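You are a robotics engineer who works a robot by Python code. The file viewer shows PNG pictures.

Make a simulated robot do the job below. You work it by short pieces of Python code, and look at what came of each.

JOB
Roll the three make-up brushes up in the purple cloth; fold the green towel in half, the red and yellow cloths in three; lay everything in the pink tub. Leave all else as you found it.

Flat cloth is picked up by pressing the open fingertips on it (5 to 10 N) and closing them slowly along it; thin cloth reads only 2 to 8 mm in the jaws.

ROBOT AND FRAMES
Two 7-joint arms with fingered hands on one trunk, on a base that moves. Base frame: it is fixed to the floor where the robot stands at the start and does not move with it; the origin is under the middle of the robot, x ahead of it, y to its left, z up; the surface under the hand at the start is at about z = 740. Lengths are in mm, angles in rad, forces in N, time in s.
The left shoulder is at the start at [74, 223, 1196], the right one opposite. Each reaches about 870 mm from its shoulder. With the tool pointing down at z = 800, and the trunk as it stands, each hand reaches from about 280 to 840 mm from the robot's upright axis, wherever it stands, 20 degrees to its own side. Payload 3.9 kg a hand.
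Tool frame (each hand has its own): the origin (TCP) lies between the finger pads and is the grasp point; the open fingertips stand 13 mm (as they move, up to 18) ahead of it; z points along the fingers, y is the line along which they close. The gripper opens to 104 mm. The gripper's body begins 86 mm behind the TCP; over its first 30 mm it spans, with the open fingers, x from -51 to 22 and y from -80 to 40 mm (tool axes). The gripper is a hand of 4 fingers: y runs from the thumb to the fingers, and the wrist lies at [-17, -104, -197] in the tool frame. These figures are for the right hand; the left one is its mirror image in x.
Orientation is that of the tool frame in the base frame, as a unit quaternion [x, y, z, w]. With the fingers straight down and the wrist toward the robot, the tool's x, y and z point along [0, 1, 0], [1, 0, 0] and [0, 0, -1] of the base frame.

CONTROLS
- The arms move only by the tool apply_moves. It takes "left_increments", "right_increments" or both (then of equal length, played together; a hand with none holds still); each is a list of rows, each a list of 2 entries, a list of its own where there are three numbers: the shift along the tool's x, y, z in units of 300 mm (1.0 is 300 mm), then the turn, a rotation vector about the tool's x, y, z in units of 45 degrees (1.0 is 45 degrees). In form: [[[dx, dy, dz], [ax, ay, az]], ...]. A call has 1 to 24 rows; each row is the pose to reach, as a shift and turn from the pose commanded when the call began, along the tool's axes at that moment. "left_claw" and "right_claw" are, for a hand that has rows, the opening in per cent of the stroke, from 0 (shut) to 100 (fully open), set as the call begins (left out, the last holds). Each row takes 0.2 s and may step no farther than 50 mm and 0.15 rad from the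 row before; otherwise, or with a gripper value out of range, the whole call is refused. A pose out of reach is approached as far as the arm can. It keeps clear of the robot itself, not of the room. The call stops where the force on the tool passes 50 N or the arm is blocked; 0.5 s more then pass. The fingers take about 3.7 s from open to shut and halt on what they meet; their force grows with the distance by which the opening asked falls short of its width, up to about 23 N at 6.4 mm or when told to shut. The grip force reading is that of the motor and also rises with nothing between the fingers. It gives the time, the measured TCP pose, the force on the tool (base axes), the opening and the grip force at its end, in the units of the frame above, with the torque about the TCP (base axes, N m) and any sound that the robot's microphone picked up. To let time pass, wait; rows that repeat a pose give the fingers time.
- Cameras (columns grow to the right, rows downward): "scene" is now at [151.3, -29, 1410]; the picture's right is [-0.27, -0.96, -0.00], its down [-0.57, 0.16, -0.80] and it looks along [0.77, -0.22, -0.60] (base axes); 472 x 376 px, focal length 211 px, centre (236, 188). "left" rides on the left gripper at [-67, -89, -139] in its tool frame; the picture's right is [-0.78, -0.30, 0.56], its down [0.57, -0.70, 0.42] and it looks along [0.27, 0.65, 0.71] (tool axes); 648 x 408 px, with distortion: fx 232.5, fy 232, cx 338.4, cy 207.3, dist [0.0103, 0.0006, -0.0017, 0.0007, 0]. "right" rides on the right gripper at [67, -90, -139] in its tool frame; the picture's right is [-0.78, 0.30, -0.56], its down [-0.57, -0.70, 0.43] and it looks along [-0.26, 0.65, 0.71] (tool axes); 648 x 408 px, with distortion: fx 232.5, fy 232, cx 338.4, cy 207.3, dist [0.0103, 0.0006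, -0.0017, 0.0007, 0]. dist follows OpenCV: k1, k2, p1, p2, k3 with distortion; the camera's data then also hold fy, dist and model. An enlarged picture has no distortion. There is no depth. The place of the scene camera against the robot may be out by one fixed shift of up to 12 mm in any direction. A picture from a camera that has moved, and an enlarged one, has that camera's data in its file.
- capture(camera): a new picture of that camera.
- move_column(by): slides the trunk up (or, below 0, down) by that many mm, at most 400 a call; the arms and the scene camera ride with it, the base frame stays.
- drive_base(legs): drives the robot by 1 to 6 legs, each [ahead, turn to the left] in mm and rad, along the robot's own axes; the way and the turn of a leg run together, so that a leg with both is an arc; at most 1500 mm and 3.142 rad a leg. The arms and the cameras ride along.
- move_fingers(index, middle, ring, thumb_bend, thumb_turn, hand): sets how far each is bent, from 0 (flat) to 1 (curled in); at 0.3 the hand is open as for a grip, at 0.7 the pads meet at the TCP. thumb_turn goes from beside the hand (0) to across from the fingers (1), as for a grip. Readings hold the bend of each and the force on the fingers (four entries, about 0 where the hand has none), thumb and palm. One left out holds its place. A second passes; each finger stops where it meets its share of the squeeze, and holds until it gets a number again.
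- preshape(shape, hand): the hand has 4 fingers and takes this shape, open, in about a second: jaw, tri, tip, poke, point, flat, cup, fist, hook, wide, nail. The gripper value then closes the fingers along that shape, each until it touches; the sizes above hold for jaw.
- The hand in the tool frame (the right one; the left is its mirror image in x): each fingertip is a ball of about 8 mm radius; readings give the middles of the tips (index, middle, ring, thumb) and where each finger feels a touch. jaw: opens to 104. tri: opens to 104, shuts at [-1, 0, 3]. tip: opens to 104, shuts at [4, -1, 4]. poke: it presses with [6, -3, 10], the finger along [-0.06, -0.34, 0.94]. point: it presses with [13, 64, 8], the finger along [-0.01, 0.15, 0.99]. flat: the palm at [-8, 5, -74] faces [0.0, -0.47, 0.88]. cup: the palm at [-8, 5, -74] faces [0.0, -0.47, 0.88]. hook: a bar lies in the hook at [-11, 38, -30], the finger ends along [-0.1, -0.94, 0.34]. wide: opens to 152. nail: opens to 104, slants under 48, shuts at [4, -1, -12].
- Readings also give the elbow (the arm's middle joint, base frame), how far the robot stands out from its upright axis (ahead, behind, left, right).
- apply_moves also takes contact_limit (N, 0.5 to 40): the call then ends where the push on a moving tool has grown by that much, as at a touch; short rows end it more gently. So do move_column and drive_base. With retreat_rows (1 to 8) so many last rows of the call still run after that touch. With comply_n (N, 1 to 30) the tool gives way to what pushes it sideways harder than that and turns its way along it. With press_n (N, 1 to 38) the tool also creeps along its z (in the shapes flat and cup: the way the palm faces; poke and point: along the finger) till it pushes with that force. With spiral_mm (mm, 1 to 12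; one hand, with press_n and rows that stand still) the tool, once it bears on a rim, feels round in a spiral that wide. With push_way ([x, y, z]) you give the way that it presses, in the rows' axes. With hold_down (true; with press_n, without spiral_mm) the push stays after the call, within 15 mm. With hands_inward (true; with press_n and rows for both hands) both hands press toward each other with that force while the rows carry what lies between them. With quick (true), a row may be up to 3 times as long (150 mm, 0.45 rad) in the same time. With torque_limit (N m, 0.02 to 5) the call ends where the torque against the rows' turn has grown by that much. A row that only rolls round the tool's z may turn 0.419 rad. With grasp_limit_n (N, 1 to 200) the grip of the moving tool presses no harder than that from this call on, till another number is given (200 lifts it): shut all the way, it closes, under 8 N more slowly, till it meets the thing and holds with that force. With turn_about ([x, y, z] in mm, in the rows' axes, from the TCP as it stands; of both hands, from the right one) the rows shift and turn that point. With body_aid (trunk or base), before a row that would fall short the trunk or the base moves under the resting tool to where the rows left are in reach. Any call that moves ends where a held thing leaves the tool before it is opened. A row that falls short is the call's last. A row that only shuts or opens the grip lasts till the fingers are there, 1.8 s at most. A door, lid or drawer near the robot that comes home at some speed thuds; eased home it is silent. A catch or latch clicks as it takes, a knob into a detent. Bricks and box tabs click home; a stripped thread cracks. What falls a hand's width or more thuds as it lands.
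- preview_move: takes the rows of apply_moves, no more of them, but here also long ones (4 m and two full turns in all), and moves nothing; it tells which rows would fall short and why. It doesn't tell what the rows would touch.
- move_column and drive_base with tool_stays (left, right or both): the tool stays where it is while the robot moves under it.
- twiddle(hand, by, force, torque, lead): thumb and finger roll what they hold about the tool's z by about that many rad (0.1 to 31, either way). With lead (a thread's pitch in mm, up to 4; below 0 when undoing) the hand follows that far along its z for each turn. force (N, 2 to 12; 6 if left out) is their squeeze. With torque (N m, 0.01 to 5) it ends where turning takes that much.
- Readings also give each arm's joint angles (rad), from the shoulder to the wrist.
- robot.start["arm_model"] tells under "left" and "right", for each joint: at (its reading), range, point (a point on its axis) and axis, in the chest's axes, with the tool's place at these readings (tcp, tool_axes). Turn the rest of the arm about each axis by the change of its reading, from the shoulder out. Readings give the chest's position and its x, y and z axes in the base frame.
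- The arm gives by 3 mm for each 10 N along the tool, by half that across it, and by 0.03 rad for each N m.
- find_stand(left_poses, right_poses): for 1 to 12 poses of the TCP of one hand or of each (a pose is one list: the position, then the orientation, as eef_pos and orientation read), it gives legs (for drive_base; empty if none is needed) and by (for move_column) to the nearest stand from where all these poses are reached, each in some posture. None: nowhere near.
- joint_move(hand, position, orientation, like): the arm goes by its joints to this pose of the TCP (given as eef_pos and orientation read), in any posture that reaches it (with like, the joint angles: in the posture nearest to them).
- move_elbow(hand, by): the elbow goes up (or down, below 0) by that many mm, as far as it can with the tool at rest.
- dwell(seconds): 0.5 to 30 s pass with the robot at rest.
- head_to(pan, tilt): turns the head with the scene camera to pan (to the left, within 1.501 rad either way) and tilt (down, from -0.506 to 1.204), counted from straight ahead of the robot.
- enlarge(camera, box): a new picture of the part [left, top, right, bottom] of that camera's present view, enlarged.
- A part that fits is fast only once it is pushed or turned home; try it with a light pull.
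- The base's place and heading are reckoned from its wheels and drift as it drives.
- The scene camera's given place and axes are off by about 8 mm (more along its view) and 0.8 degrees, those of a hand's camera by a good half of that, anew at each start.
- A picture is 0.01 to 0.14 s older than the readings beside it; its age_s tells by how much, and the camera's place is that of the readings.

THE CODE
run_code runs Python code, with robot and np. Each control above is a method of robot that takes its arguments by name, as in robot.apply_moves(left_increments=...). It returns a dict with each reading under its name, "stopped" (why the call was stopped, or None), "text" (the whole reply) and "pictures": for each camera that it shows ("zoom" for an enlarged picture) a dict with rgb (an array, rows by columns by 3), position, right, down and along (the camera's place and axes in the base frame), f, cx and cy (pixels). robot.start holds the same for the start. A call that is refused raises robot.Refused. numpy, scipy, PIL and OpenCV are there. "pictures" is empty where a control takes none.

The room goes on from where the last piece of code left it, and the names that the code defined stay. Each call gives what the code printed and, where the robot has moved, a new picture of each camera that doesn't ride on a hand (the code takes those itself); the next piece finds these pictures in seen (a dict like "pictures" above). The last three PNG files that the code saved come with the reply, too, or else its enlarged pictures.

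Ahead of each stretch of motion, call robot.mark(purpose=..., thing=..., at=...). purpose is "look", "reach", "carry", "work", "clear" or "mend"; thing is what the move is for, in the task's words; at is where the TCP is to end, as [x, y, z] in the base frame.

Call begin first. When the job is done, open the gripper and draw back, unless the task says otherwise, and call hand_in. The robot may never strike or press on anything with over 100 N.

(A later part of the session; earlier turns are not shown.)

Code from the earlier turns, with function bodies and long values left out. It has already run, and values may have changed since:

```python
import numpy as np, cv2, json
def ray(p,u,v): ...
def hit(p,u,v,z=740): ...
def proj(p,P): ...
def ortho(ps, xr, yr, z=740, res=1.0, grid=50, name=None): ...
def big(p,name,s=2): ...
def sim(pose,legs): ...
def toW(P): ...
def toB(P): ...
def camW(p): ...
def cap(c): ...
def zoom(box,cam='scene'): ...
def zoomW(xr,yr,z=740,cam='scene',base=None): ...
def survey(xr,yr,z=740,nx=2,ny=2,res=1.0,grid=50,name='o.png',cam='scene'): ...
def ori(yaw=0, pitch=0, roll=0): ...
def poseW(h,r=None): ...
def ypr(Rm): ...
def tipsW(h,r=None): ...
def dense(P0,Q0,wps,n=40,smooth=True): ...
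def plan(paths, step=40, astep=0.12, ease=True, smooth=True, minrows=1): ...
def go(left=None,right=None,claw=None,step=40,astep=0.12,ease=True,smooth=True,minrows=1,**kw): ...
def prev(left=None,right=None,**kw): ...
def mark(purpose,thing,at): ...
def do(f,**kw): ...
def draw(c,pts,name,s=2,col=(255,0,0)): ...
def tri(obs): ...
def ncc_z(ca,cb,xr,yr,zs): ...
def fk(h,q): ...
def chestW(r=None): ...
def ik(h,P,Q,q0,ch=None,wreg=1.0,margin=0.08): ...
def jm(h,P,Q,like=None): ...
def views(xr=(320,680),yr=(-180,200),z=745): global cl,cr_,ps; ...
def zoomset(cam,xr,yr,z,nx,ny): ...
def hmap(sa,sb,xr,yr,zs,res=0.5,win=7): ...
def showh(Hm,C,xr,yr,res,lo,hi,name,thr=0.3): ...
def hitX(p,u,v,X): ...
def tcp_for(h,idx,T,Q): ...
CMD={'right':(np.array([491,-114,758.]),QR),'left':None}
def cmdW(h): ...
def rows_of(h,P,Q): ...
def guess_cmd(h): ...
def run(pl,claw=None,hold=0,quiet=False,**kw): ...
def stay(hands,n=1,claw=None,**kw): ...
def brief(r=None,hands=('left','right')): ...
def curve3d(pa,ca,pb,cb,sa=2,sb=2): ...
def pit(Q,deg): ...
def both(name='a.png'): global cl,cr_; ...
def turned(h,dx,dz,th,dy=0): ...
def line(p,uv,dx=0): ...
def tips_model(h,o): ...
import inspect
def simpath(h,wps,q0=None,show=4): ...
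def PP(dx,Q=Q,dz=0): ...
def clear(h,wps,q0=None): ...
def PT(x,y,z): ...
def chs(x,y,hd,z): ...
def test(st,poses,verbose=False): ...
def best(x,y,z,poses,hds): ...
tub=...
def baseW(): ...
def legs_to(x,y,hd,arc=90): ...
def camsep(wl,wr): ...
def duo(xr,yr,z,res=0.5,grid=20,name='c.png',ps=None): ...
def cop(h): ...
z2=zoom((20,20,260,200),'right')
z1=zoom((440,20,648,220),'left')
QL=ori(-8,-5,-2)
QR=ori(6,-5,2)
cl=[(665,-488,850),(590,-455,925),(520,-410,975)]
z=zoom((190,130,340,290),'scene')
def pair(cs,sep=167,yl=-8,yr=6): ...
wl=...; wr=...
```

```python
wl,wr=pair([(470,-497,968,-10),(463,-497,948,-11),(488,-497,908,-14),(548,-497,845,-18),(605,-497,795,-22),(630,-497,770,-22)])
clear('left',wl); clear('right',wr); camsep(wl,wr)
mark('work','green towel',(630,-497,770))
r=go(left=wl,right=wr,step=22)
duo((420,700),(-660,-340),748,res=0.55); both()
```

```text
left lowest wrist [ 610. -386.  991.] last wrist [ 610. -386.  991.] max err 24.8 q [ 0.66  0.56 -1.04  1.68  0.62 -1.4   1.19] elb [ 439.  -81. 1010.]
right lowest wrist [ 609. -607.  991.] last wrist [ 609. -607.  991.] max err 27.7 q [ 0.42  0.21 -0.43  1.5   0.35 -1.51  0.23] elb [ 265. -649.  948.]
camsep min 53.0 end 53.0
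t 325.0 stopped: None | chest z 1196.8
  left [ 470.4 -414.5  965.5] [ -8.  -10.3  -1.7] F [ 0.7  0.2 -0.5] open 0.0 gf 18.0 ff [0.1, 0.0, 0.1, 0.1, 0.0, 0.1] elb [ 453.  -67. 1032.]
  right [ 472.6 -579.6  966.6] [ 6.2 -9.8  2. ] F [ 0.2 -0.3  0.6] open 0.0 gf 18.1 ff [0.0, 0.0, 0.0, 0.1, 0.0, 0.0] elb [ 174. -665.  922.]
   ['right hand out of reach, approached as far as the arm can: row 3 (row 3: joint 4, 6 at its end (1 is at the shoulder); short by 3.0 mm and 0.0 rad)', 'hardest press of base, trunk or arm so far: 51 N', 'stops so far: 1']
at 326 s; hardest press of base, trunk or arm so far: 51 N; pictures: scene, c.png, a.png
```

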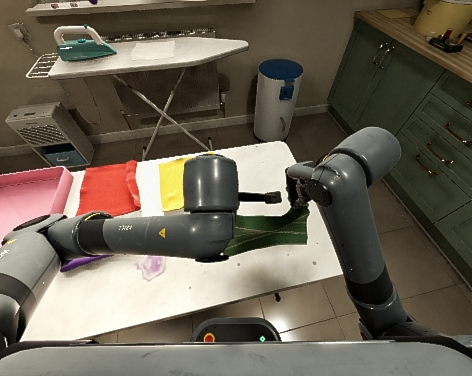

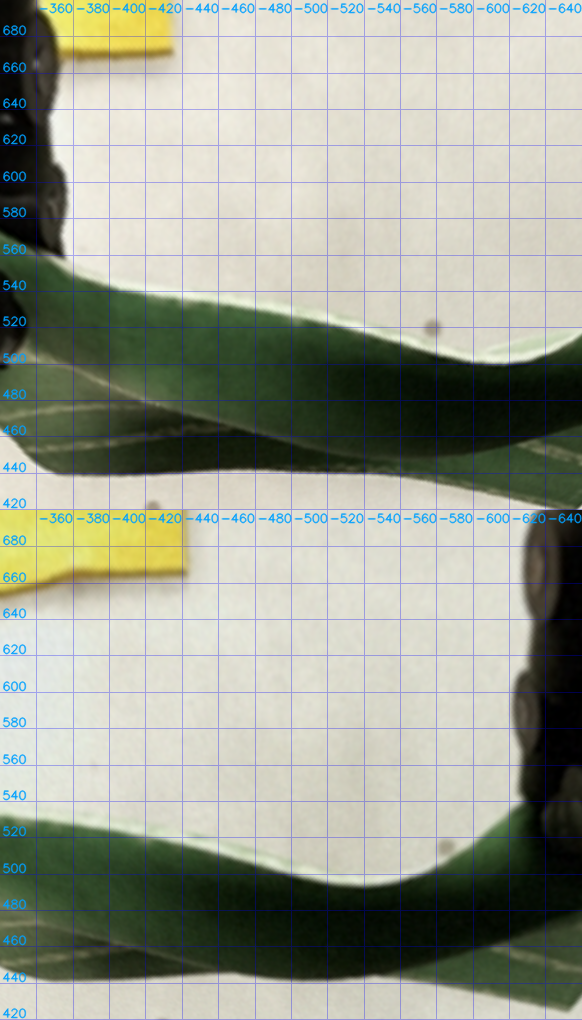

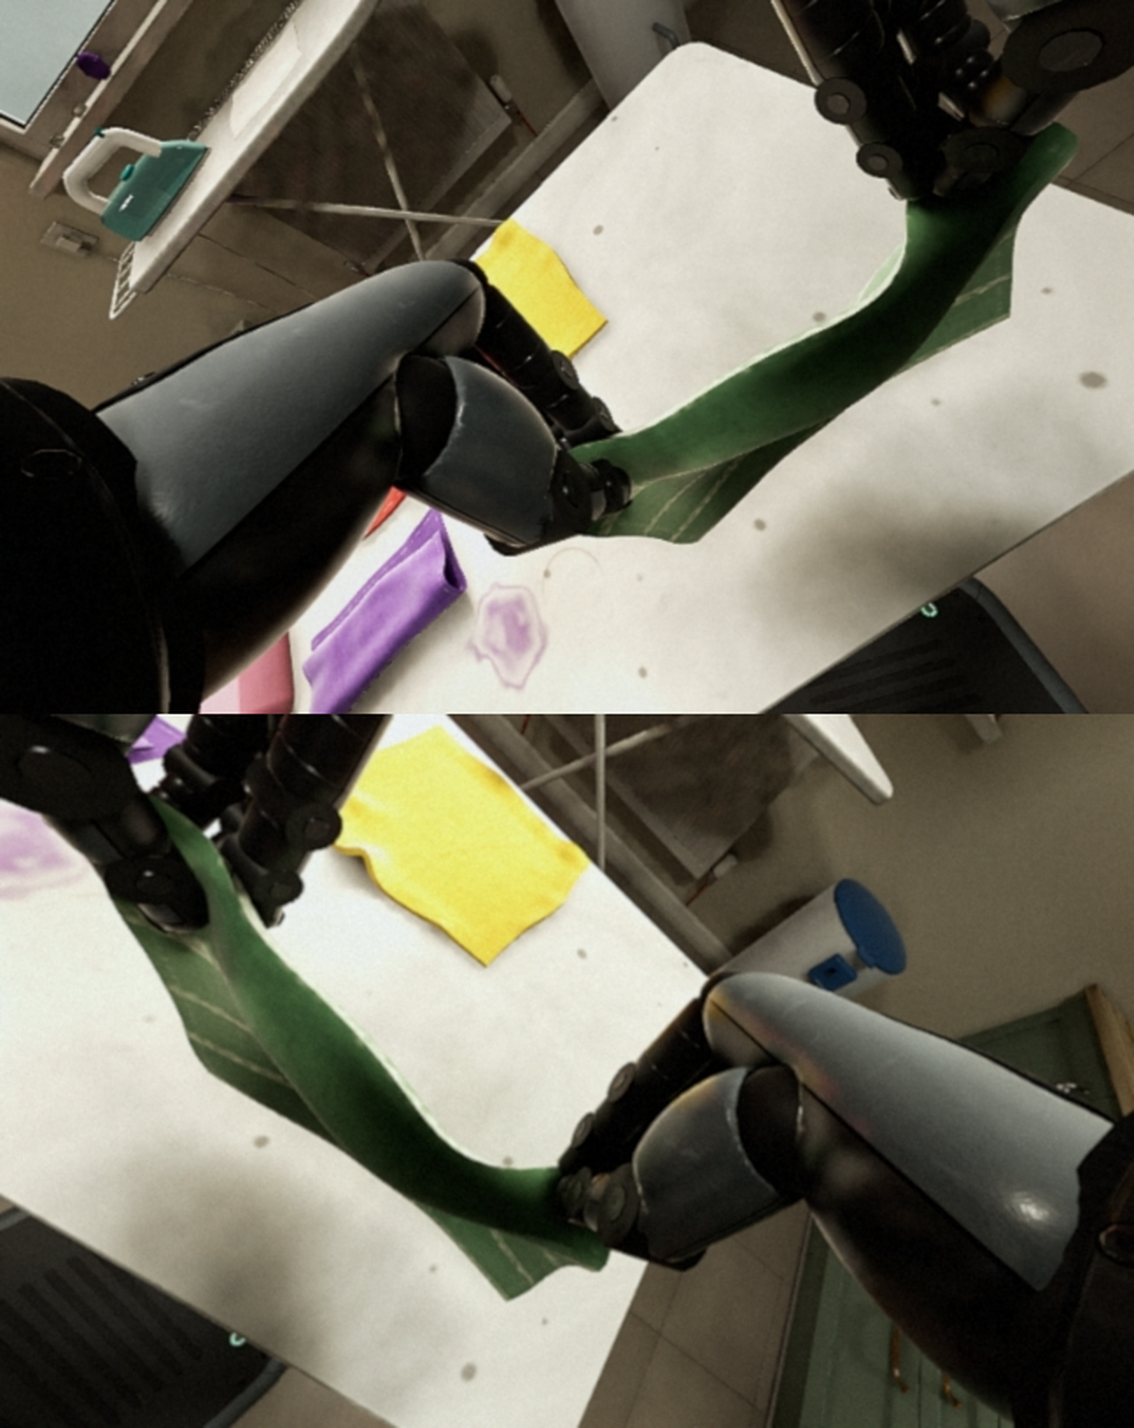

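```python
CMD['left']=CMD['right']=None
wl,wr=pair([(480,-497,945,-12),(508,-497,905,-15),(562,-497,845,-18),(613,-497,795,-22),(636,-497,770,-22)])
clear('left',wl); clear('right',wr); camsep(wl,wr)
r=go(left=wl,right=wr,step=22)
duo((420,700),(-660,-340),748,res=0.55); both()
```

```text
left lowest wrist [ 616. -386.  991.] last wrist [ 616. -386.  991.] max err 11.5 q [ 0.72  0.6  -1.1   1.67  0.68 -1.36  1.22] elb [ 451.  -78. 1024.]
right lowest wrist [ 615. -607.  991.] last wrist [ 615. -607.  991.] max err 10.9 q [ 0.46  0.27 -0.49  1.49  0.42 -1.48  0.28] elb [ 272. -664.  956.]
camsep min 53.0 end 53.0
t 331.9 stopped: None | chest z 1196.9
  left [ 634.5 -412.9  771.3] [ -7.9 -21.9  -2.2] F [ 0.3 -0.3  0.9] open 0.0 gf 17.6 ff [0.1, 0.0, 0.1, 0.1, 0.0, 0.0] elb [ 447.  -78. 1020.]
  right [ 635.5 -582.3  770.5] [  5.8 -22.2   2. ] F [0.5 0.5 1.5] open 0.0 gf 17.9 ff [0.0, 0.1, 0.0, 0.0, 0.0, 0.1] elb [ 271. -654.  952.]
   ['hardest press of base, trunk or arm so far: 51 N', 'stops so far: 1']
at 332 s; hardest press of base, trunk or arm so far: 51 N; pictures: scene, c.png, a.png
```

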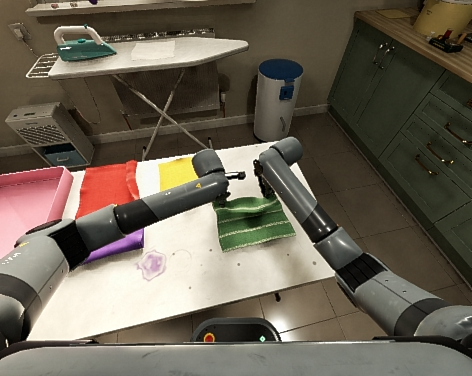

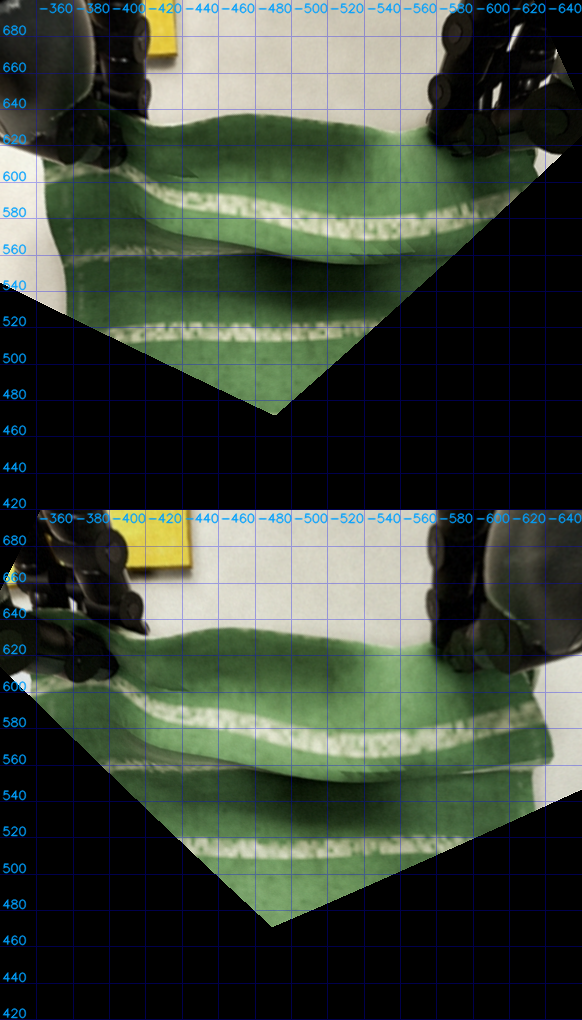

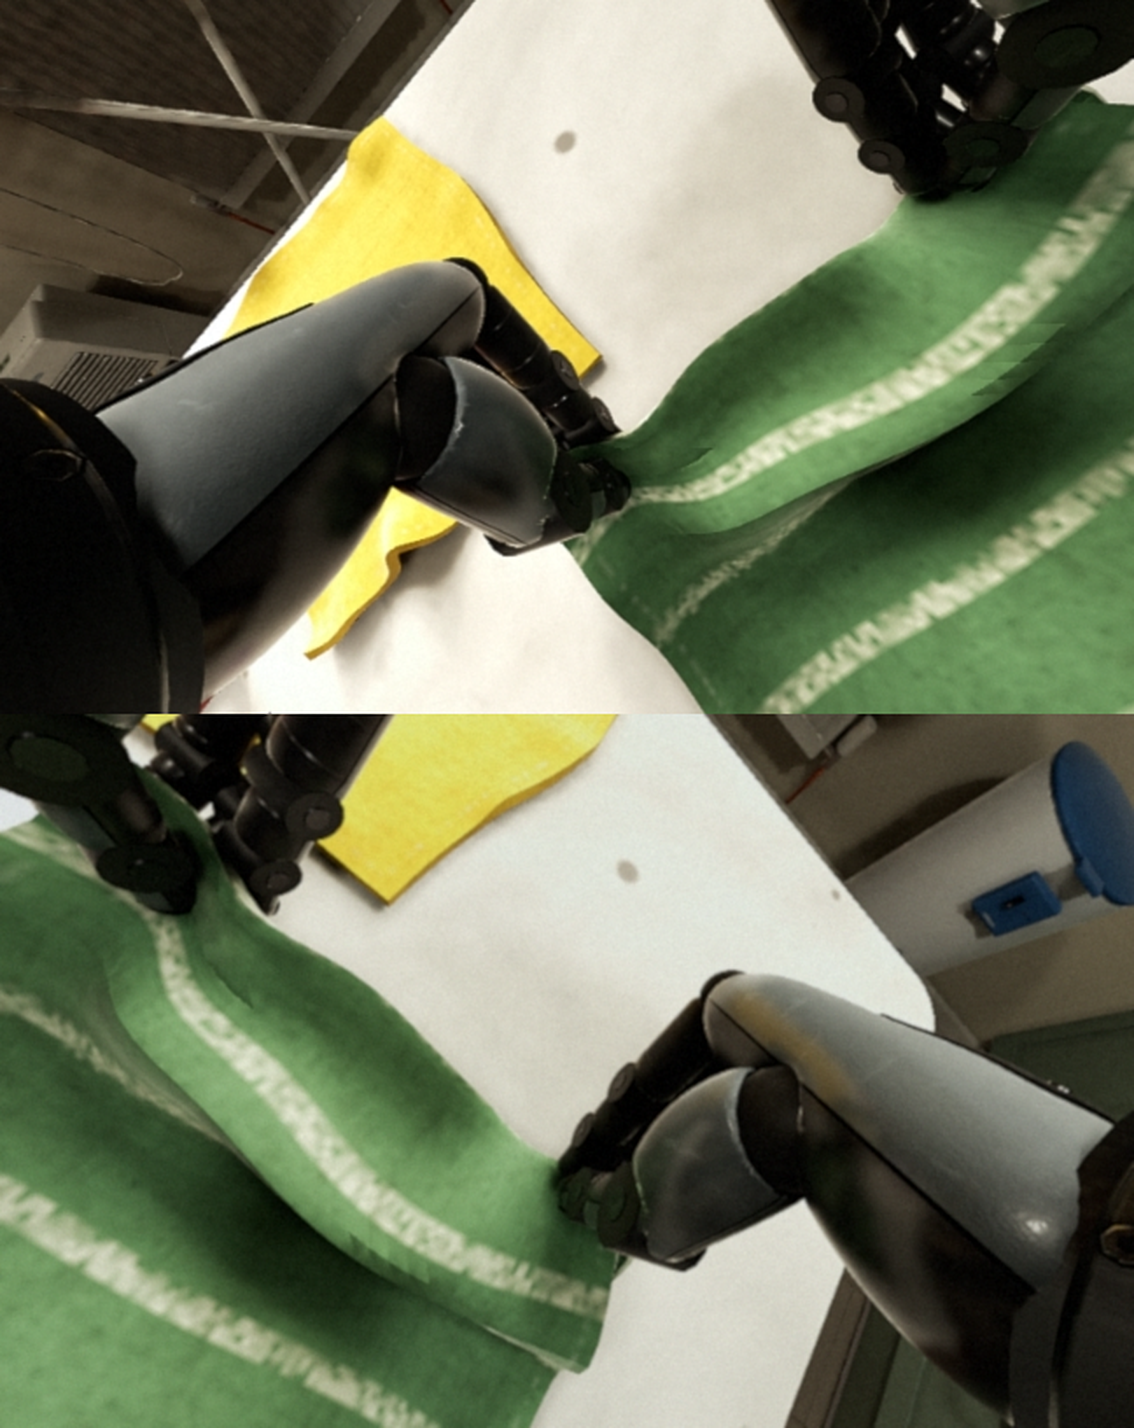

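```python
CMD['left']=CMD['right']=None
wl,wr=pair([(655,-502,773,-22),(673,-506,772,-22)])
r=go(left=wl,right=wr,step=14)
survey((420,720),(-680,-330),748,nx=1,ny=1,res=0.5,grid=20); both()
```

```text
t 333.2 stopped: None | chest z 1196.8
  left [ 673.7 -422.2  771.8] [ -7.7 -22.1  -2.1] F [ 0.5  0.1 -0.1] open 0.0 gf 17.9 ff [0.0, 0.0, 0.1, 0.1, 0.0, 0.0] elb [ 460. -103. 1028.]
  right [ 673.  -589.   772.1] [  5.8 -22.2   2. ] F [0.3 0.2 1. ] open 0.0 gf 17.8 ff [0.0, 0.0, 0.0, 0.0, 0.0, 0.0] elb [ 305. -649.  972.]
   ['hardest press of base, trunk or arm so far: 51 N', 'stops so far: 1']
at 333 s; hardest press of base, trunk or arm so far: 51 N; pictures: scene, o.png, a.png
```

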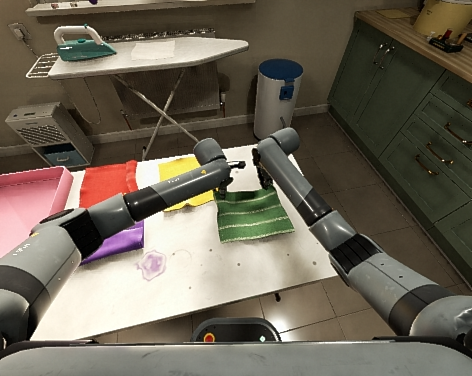

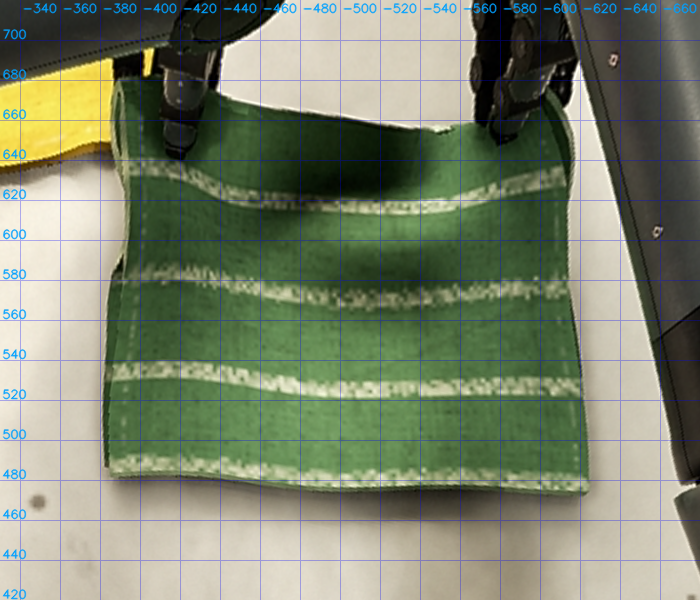

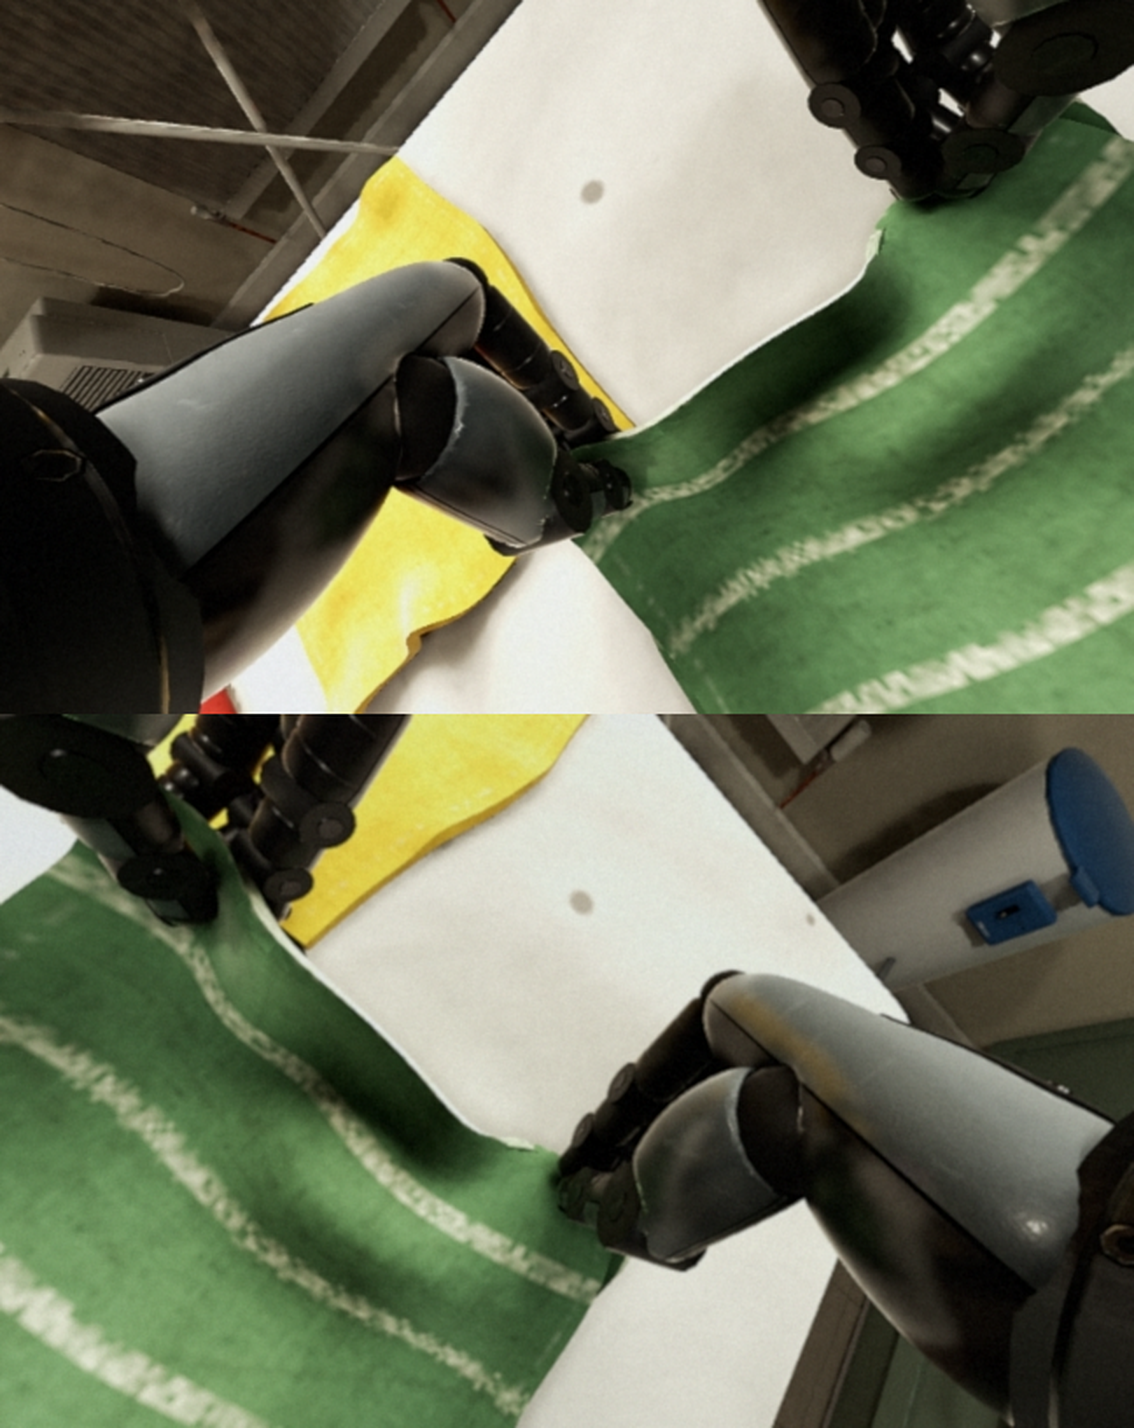

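```python
mark('clear','green towel',(640,-470,880))
wl,wr=pair([(675,-506,776,-22)])
r=go(left=wl,right=wr,claw=40,minrows=7,ease=False)
wl=[((685,-420,810),ori(-8,-18,-2)),((660,-330,875),ori(-14,0,-2))]
wr=[((685,-590,810),ori(6,-18,2)),((620,-580,875),ori(-6,0,2))]
camsep(wl,wr)
r=go(left=wl,right=wr,step=35)
survey((420,920),(-680,150),746,nx=2,ny=1,res=0.7,grid=50); both()
```

```text
t 335.8 stopped: None | chest z 1196.9
  left [ 674.5 -422.6  775.9] [ -8.3 -21.9  -2.1] F [0.4 0.8 0.1] open 40.3 gf 0.2 ff [0.0, 0.0, 0.0, 0.0, 0.0, 0.0] elb [ 461. -103. 1029.]
  right [ 675.  -589.7  775.6] [  6.4 -21.6   1.9] F [0.3 0.  0.8] open 40.8 gf 0.1 ff [0.0, 0.0, 0.1, 0.1, 0.0, 0.1] elb [ 306. -650.  973.]
   ['hardest press of base, trunk or arm so far: 51 N', 'stops so far: 1']
camsep min 55.0 end 142.0
t 337.5 stopped: None | chest z 1196.7
  left [ 660.7 -330.3  875.8] [-14.2   0.3  -1.7] F [ 1.   0.3 -0.2] open 40.3 gf 0.0 ff [0.0, 0.1, 0.0, 0.0, 0.0, 0.0] elb [ 413.   33. 1065.]
  right [ 621.1 -579.9  875.2] [-6.3 -0.2  1.9] F [ 0.4 -0.5  0.4] open 40.8 gf 0.1 ff [0.0, 0.0, 0.0, 0.0, 0.0, 0.0] elb [ 205. -653.  925.]
   ['hardest press of base, trunk or arm so far: 51 N', 'stops so far: 1']
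at 337 s; hardest press of base, trunk or arm so far: 51 N; pictures: scene, o.png, a.png
```

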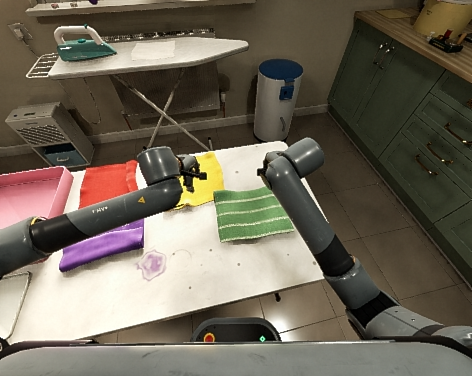

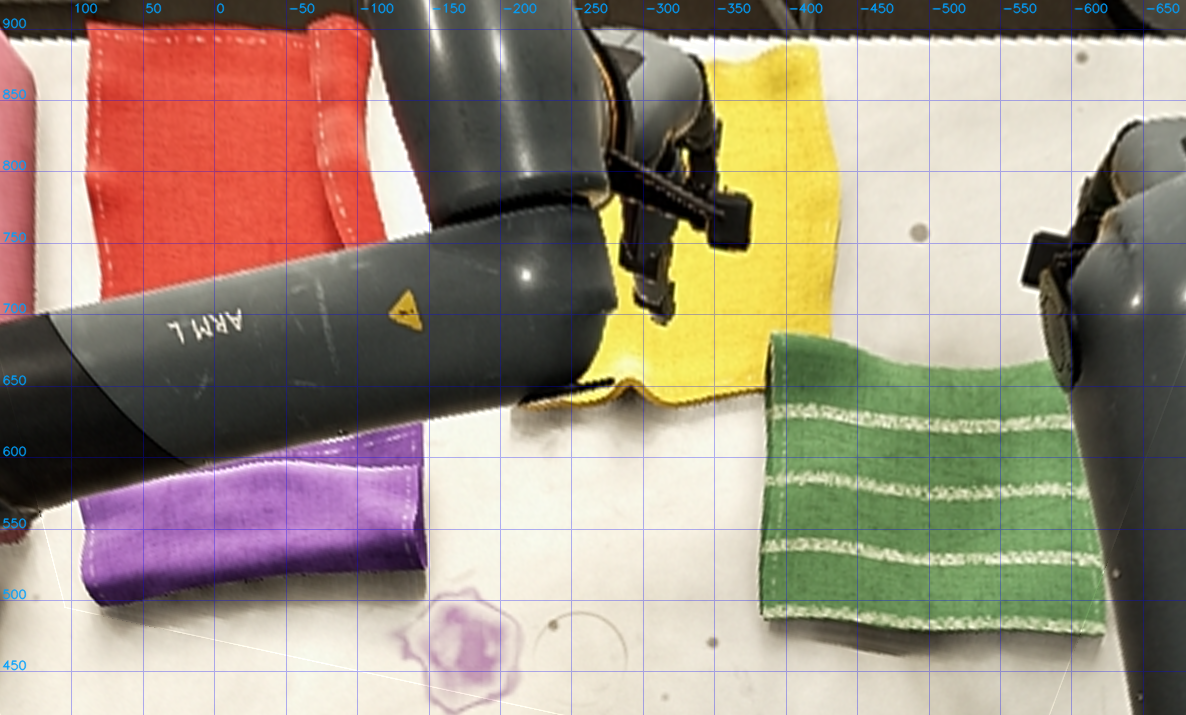

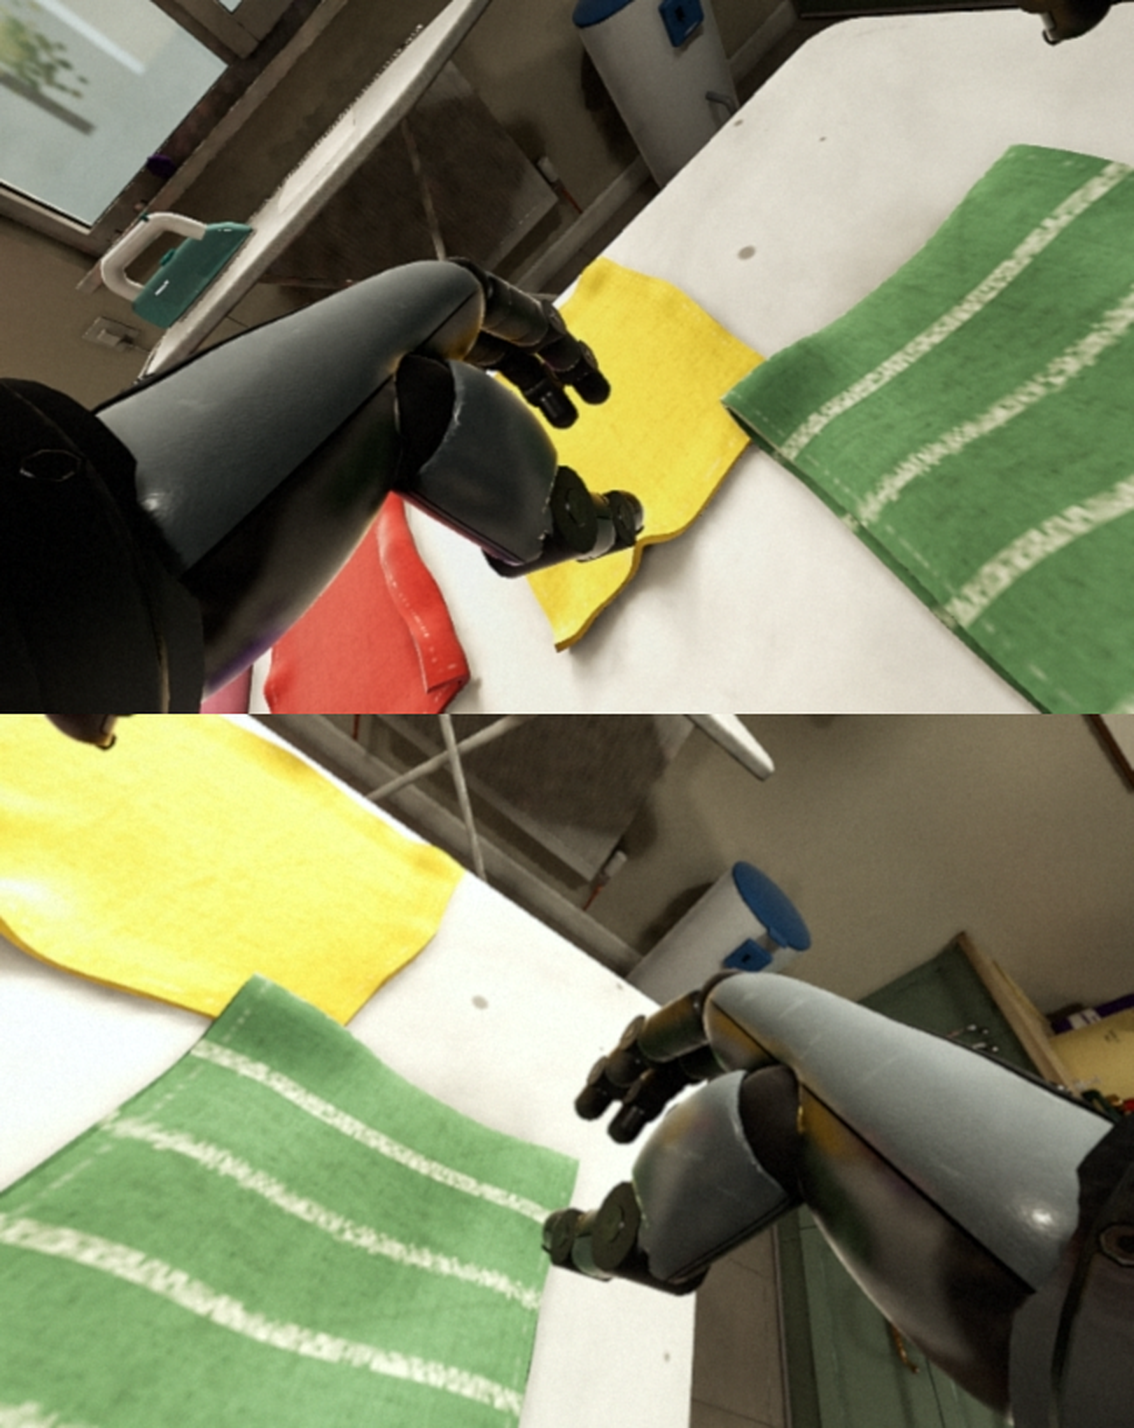

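```python
red=[('left',(838,62,753),ori(-8,1,-2)),('right',(838,-108,753),ori(6,1,2))]
yel=[('left',(822,-222,753),ori(-8,1,-2)),('right',(822,-388,753),ori(6,1,2))]
print(best(120,-110,1196,red,range(0,21,3)),'|',best(120,-110,1196,yel,range(-24,1,3)),'|',best(120,-110,1196,tub,range(10,46,5)))
legs=legs_to(118,-110,6,arc=60); print(np.round(legs,2))
mark('reach','red cloth',(650,-100,875))
r=do('drive_base',legs=legs); brief(); b=baseW(); print(b[:2].round(),np.degrees(b[2]).round(1))
CMD['left']=CMD['right']=None
survey((480,960),(-480,250),746,nx=2,ny=1,res=0.65,grid=50); both()
```

```text
hd 6 err 0 q4 0.89..0.97 | hd -12 err 0 q4 0.80..0.89 | hd 25 err 0 q4 0.67..0.91
[[  0.     1.89]
 [197.24   0.  ]
 [ 60.    -1.58]]
t 347.5 stopped: None | chest z 1196.4
  left [644.4  72.6 875.7] [ 3.   0.1 -1.7] F [0.3 0.6 0.1] open 40.3 gf 0.0 ff [0.1, 0.0, 0.0, 0.1, 0.0, 0.1] elb [ 301.  346. 1065.]
  right [ 680.5 -177.   875.1] [11.1 -0.   2. ] F [ 0.2 -0.1  0.8] open 40.8 gf 0.0 ff [0.0, 0.0, 0.1, 0.0, 0.0, 0.0] elb [ 305. -371.  925.]
   ['hardest press of base, trunk or arm so far: 51 N', 'stops so far: 1']
[ 117. -111.] 5.3
at 347 s; hardest press of base, trunk or arm so far: 51 N; pictures: scene, o.png, a.png
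```

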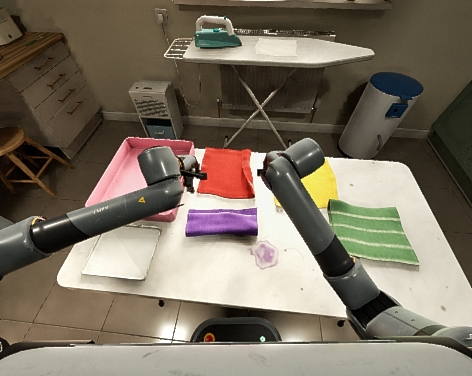

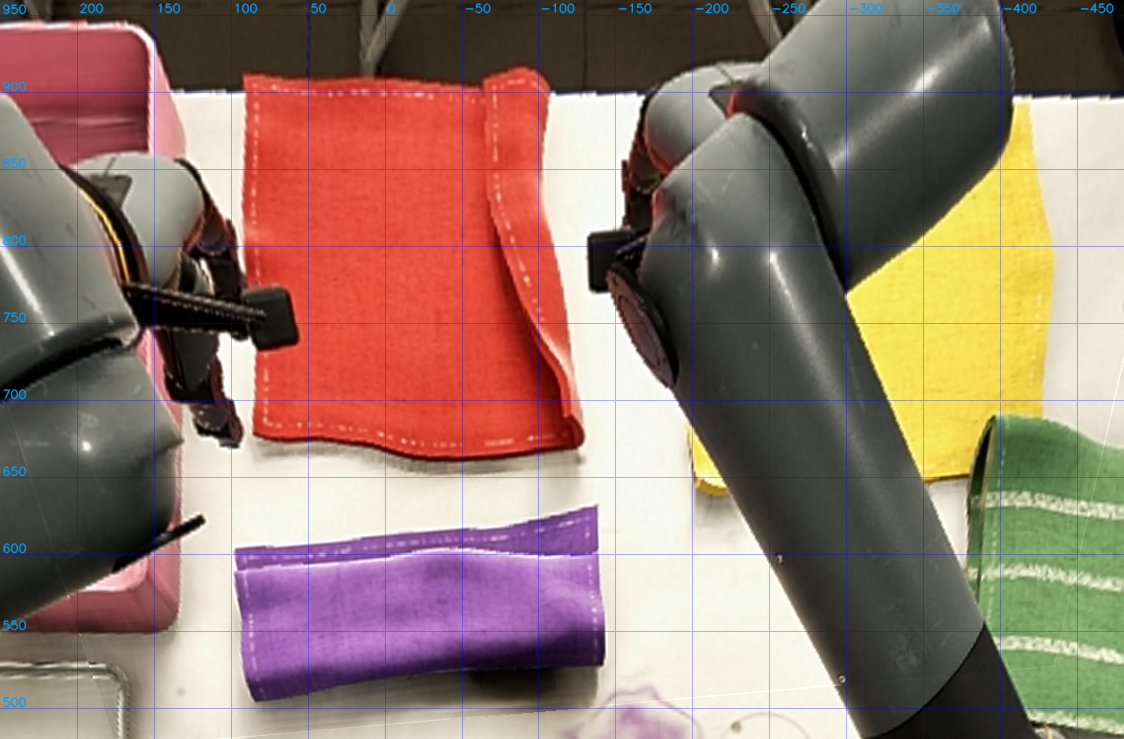

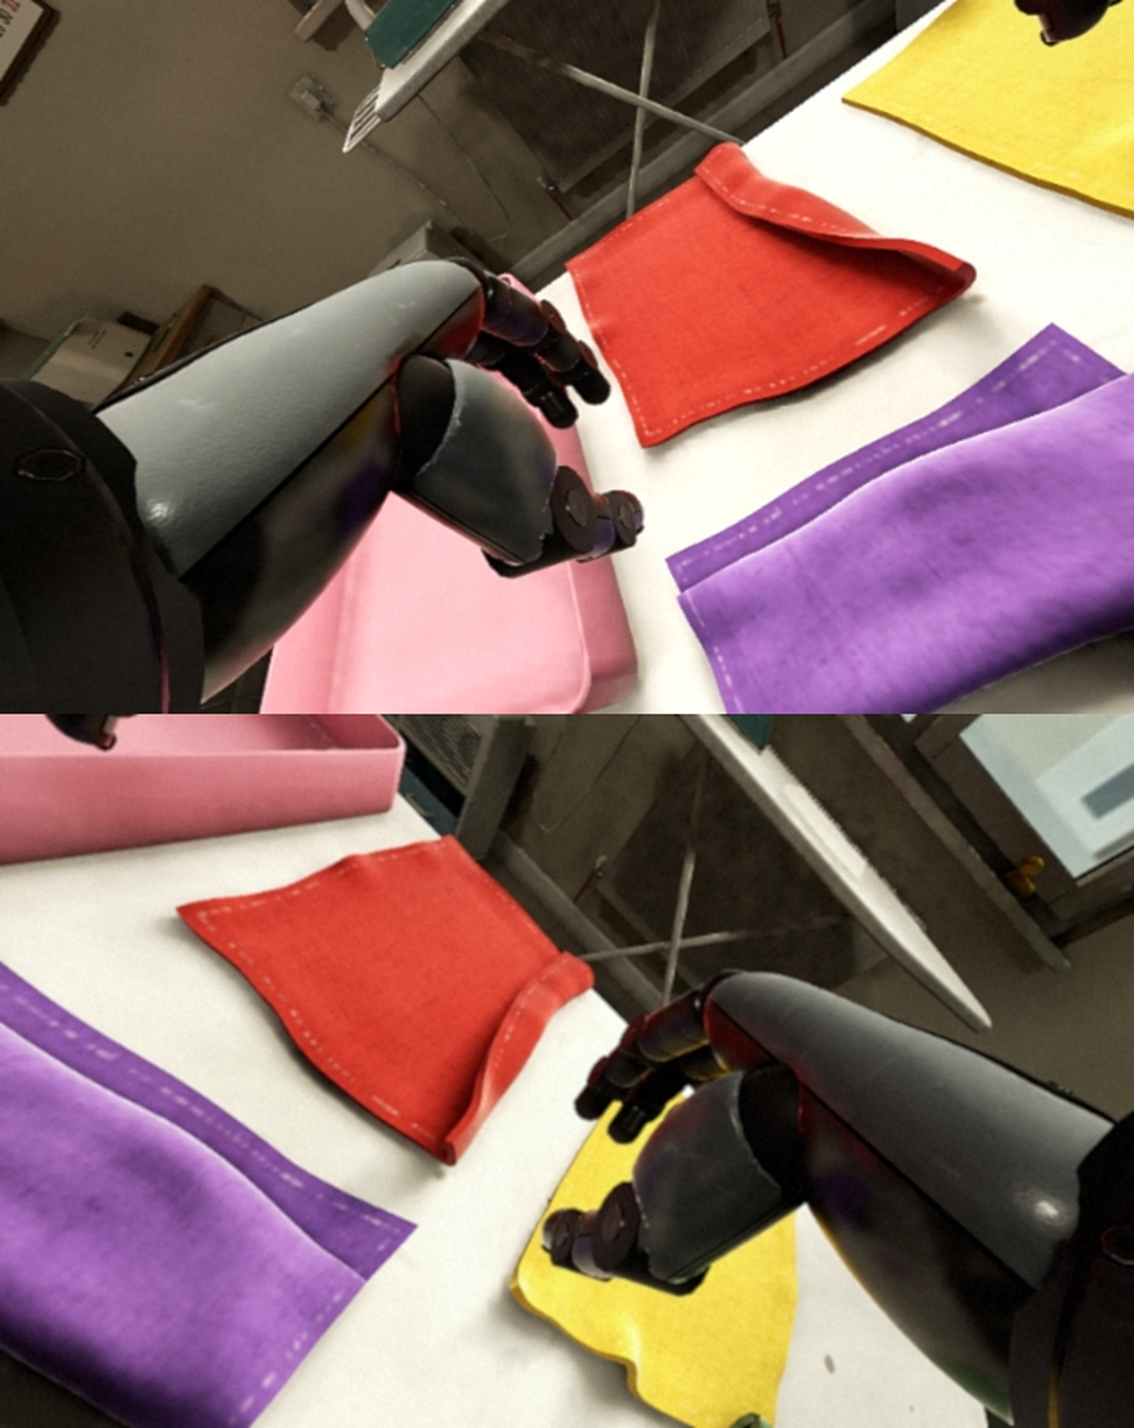

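```python
pl_=cap('left'); pr_=cap('right'); s=1.75
for n,a,b in [('near-left',(645,447),(177,908)),('far-left',(567,264),(448,837)),('flap hem far',(696,170),(560,953)),('flap hem near',(965,264),(446,1146))]:
    print(n,tri([(pl_,a[0]/s,a[1]/s),(pr_,b[0]/s,(b[1]-714)/s)]))
z1=zoom((380,60,580,200),'left'); z2=zoom((210,110,370,270),'right'); big(z1,'b.png',2); big(z2,'a.png',2)
duo((640,950),(-170,130),745,res=0.55)
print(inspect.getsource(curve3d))
```

```text
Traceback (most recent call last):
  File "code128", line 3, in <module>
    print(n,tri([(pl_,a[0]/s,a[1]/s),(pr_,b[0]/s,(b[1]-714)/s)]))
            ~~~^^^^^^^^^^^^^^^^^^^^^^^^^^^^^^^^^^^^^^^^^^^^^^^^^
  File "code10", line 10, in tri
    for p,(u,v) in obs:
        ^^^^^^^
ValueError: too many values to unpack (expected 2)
at 347 s; hardest press of base, trunk or arm so far: 51 N; pictures: none, as the robot has not moved
```

```python
for n,a,b in [('near-left',(645,447),(177,908)),('far-left',(567,264),(448,837)),('flap hem far',(696,170),(560,953)),('flap hem near',(965,264),(446,1146))]:
    print(n,tri([(pl_,(a[0]/s,a[1]/s)),(pr_,(b[0]/s,(b[1]-714)/s))]))
z1=zoom((380,60,580,200),'left'); z2=zoom((210,110,370,270),'right'); big(z1,'b.png',2); big(z2,'a.png',2)
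duo((640,950),(-170,130),745,res=0.55)
```

```text
near-left (array([699.55271022,  93.26074802, 742.65317967]), [array([-0.5, -0.7]), array([-0.8,  0.8])])
far-left (array([959.73300626, 103.13220389, 733.64378425]), [array([0.5, 0.6]), array([ 0.4, -0.8])])
flap hem far (array([940.19064886, -67.21344876, 743.9794883 ]), [array([0.8, 1. ]), array([ 0.7, -1. ])])
flap hem near (array([ 688.74318786, -125.79184493,  767.12943723]), [array([1.1, 0.8]), array([ 0.7, -1. ])])
at 347 s; hardest press of base, trunk or arm so far: 51 N; pictures: b.png, a.png, c.png
```

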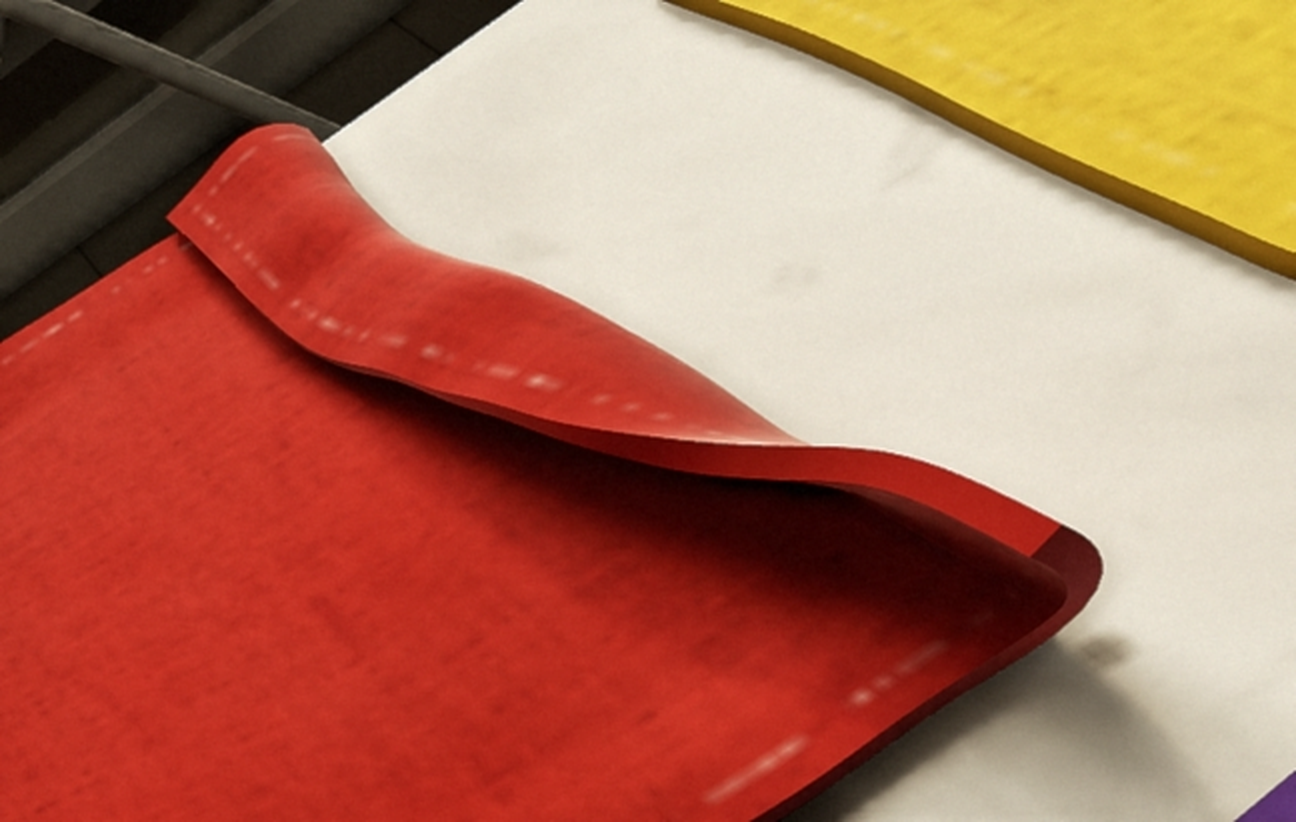

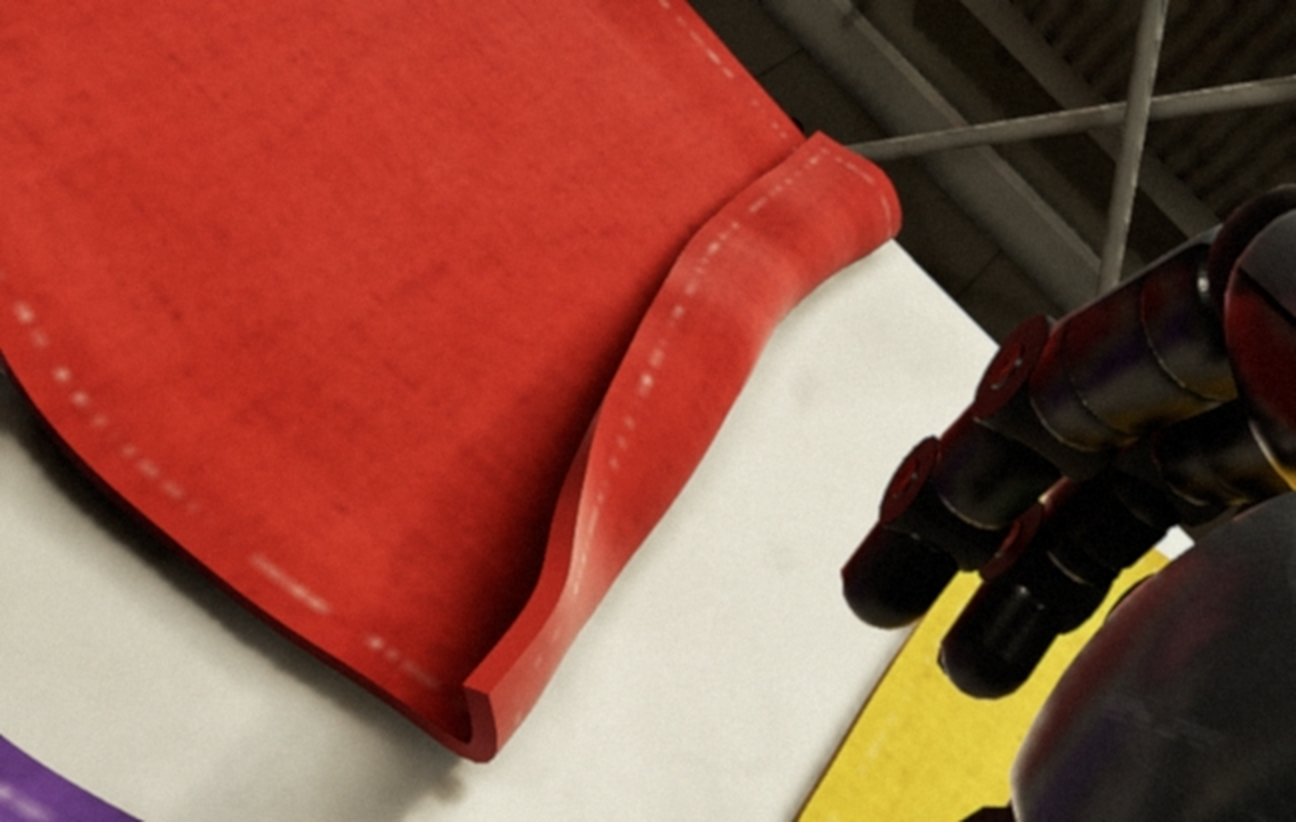

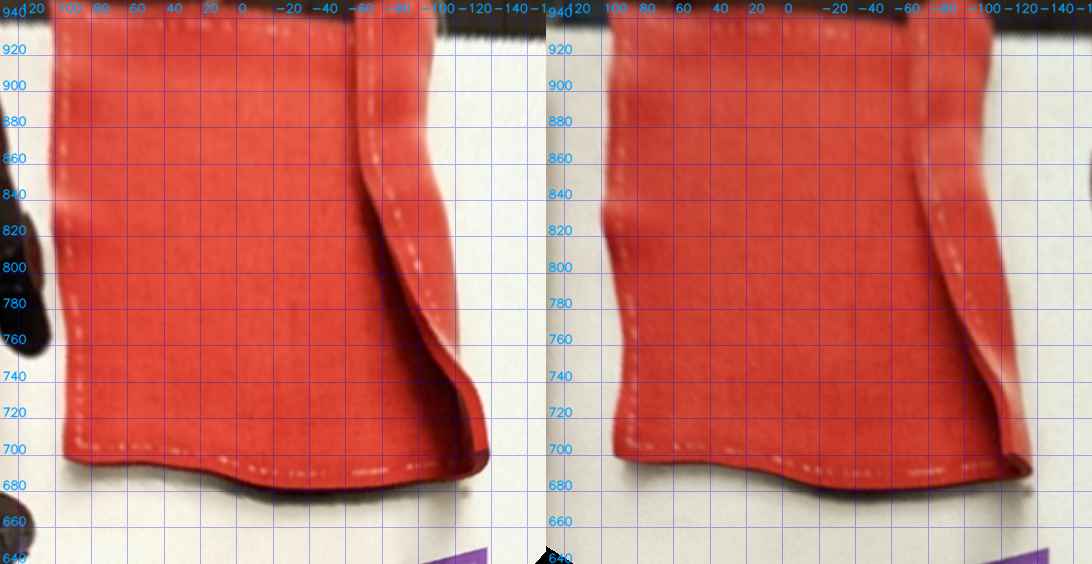

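```python
QL=ori(-10,0.3,-2); QR=ori(10,0.3,5)
wl=[((780,68,850),ori(-6,0,-2)),((856,62,782),QL)]
wr=[((715,-100,845),ori(10,0,3)),((742,-48,790),QR)]
clear('left',wl); clear('right',wr); camsep(wl,wr)
def handpts(h,P,Q):
    sg=1 if h=='right' else -1
    pts=[((sg*67,-90,-139),24),((sg*35,-80,-150),14),((-sg*15,-20,-100),42),((-sg*15,-50,-140),42),((-sg*17,-80,-175),45),((-sg*17,-104,-205),52),((-sg*17,-108,-250),52),((-sg*11,30,-50),32),((0,-45,-45),20)]
    return [(np.array(P)+Q.apply(p),r_) for p,r_ in pts]
def gap(wl,wr):
    pl=plan({'left':wl,'right':wr}); g=[]
    for i in range(len(pl['left'][0])):
        A=handpts('left',pl['left'][0][i],pl['left'][1][i]); B=handpts('right',pl['right'][0][i],pl['right'][1][i])
        g.append(min((np.linalg.norm(a-b)-ra-rb,ia,ib) for ia,(a,ra) in enumerate(A) for ib,(b,rb) in enumerate(B)))
    print('gap min',np.round(min(g),1),'end',np.round(g[-1],1)); return min(g)[0]
gap(wl,wr)
```

```text
left lowest wrist [756. 103. 977.] last wrist [756. 103. 977.] max err 0.0 q [ 0.98  0.44 -1.1   0.91  0.84 -0.69  0.54] elb [ 429.  196. 1065.]
right lowest wrist [ 644. -100.  984.] last wrist [ 644. -100.  984.] max err 0.0 q [ 0.46  0.03 -0.58  1.37 -0.04 -1.13  0.7 ] elb [ 358. -293.  946.]
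camsep min 100.0 end 117.0
gap min [36.2  0.   2. ] end [36.2  0.   2. ]
at 347 s; hardest press of base, trunk or arm so far: 51 N; pictures: none, as the robot has not moved
```

```python
mark('reach','red cloth',(856,62,782))
r=go(left=wl,right=wr,claw=82,step=30)
print(np.round(tipsW('left')).tolist(),np.round(tipsW('right')).tolist())
duo((700,980),(-170,130),745,res=0.55); both()
```

```text
t 349.9 stopped: None | chest z 1196.3
  left [856.1  61.9 782.8] [-10.    0.3  -2. ] F [0.8 1.  0.2] open 83.3 gf 0.1 ff [0.0, 0.0, 0.1, 0.0, 0.0, 0.0] elb [ 429.  197. 1065.]
  right [742.  -47.8 789.6] [9.9 0.1 4.9] F [ 0.6 -0.5  0.6] open 81.7 gf 0.1 ff [0.0, 0.0, 0.0, 0.1, 0.1, 0.1] elb [ 388. -334.  963.]
   ['hardest press of base, trunk or arm so far: 51 N', 'stops so far: 1']
[[901.0, 43.0, 779.0], [905.0, 65.0, 778.0], [909.0, 87.0, 781.0], [807.0, 71.0, 781.0]] [[787.0, -29.0, 787.0], [791.0, -50.0, 785.0], [797.0, -72.0, 787.0], [692.0, -56.0, 787.0]]
at 350 s; hardest press of base, trunk or arm so far: 51 N; pictures: scene, c.png, a.png
```

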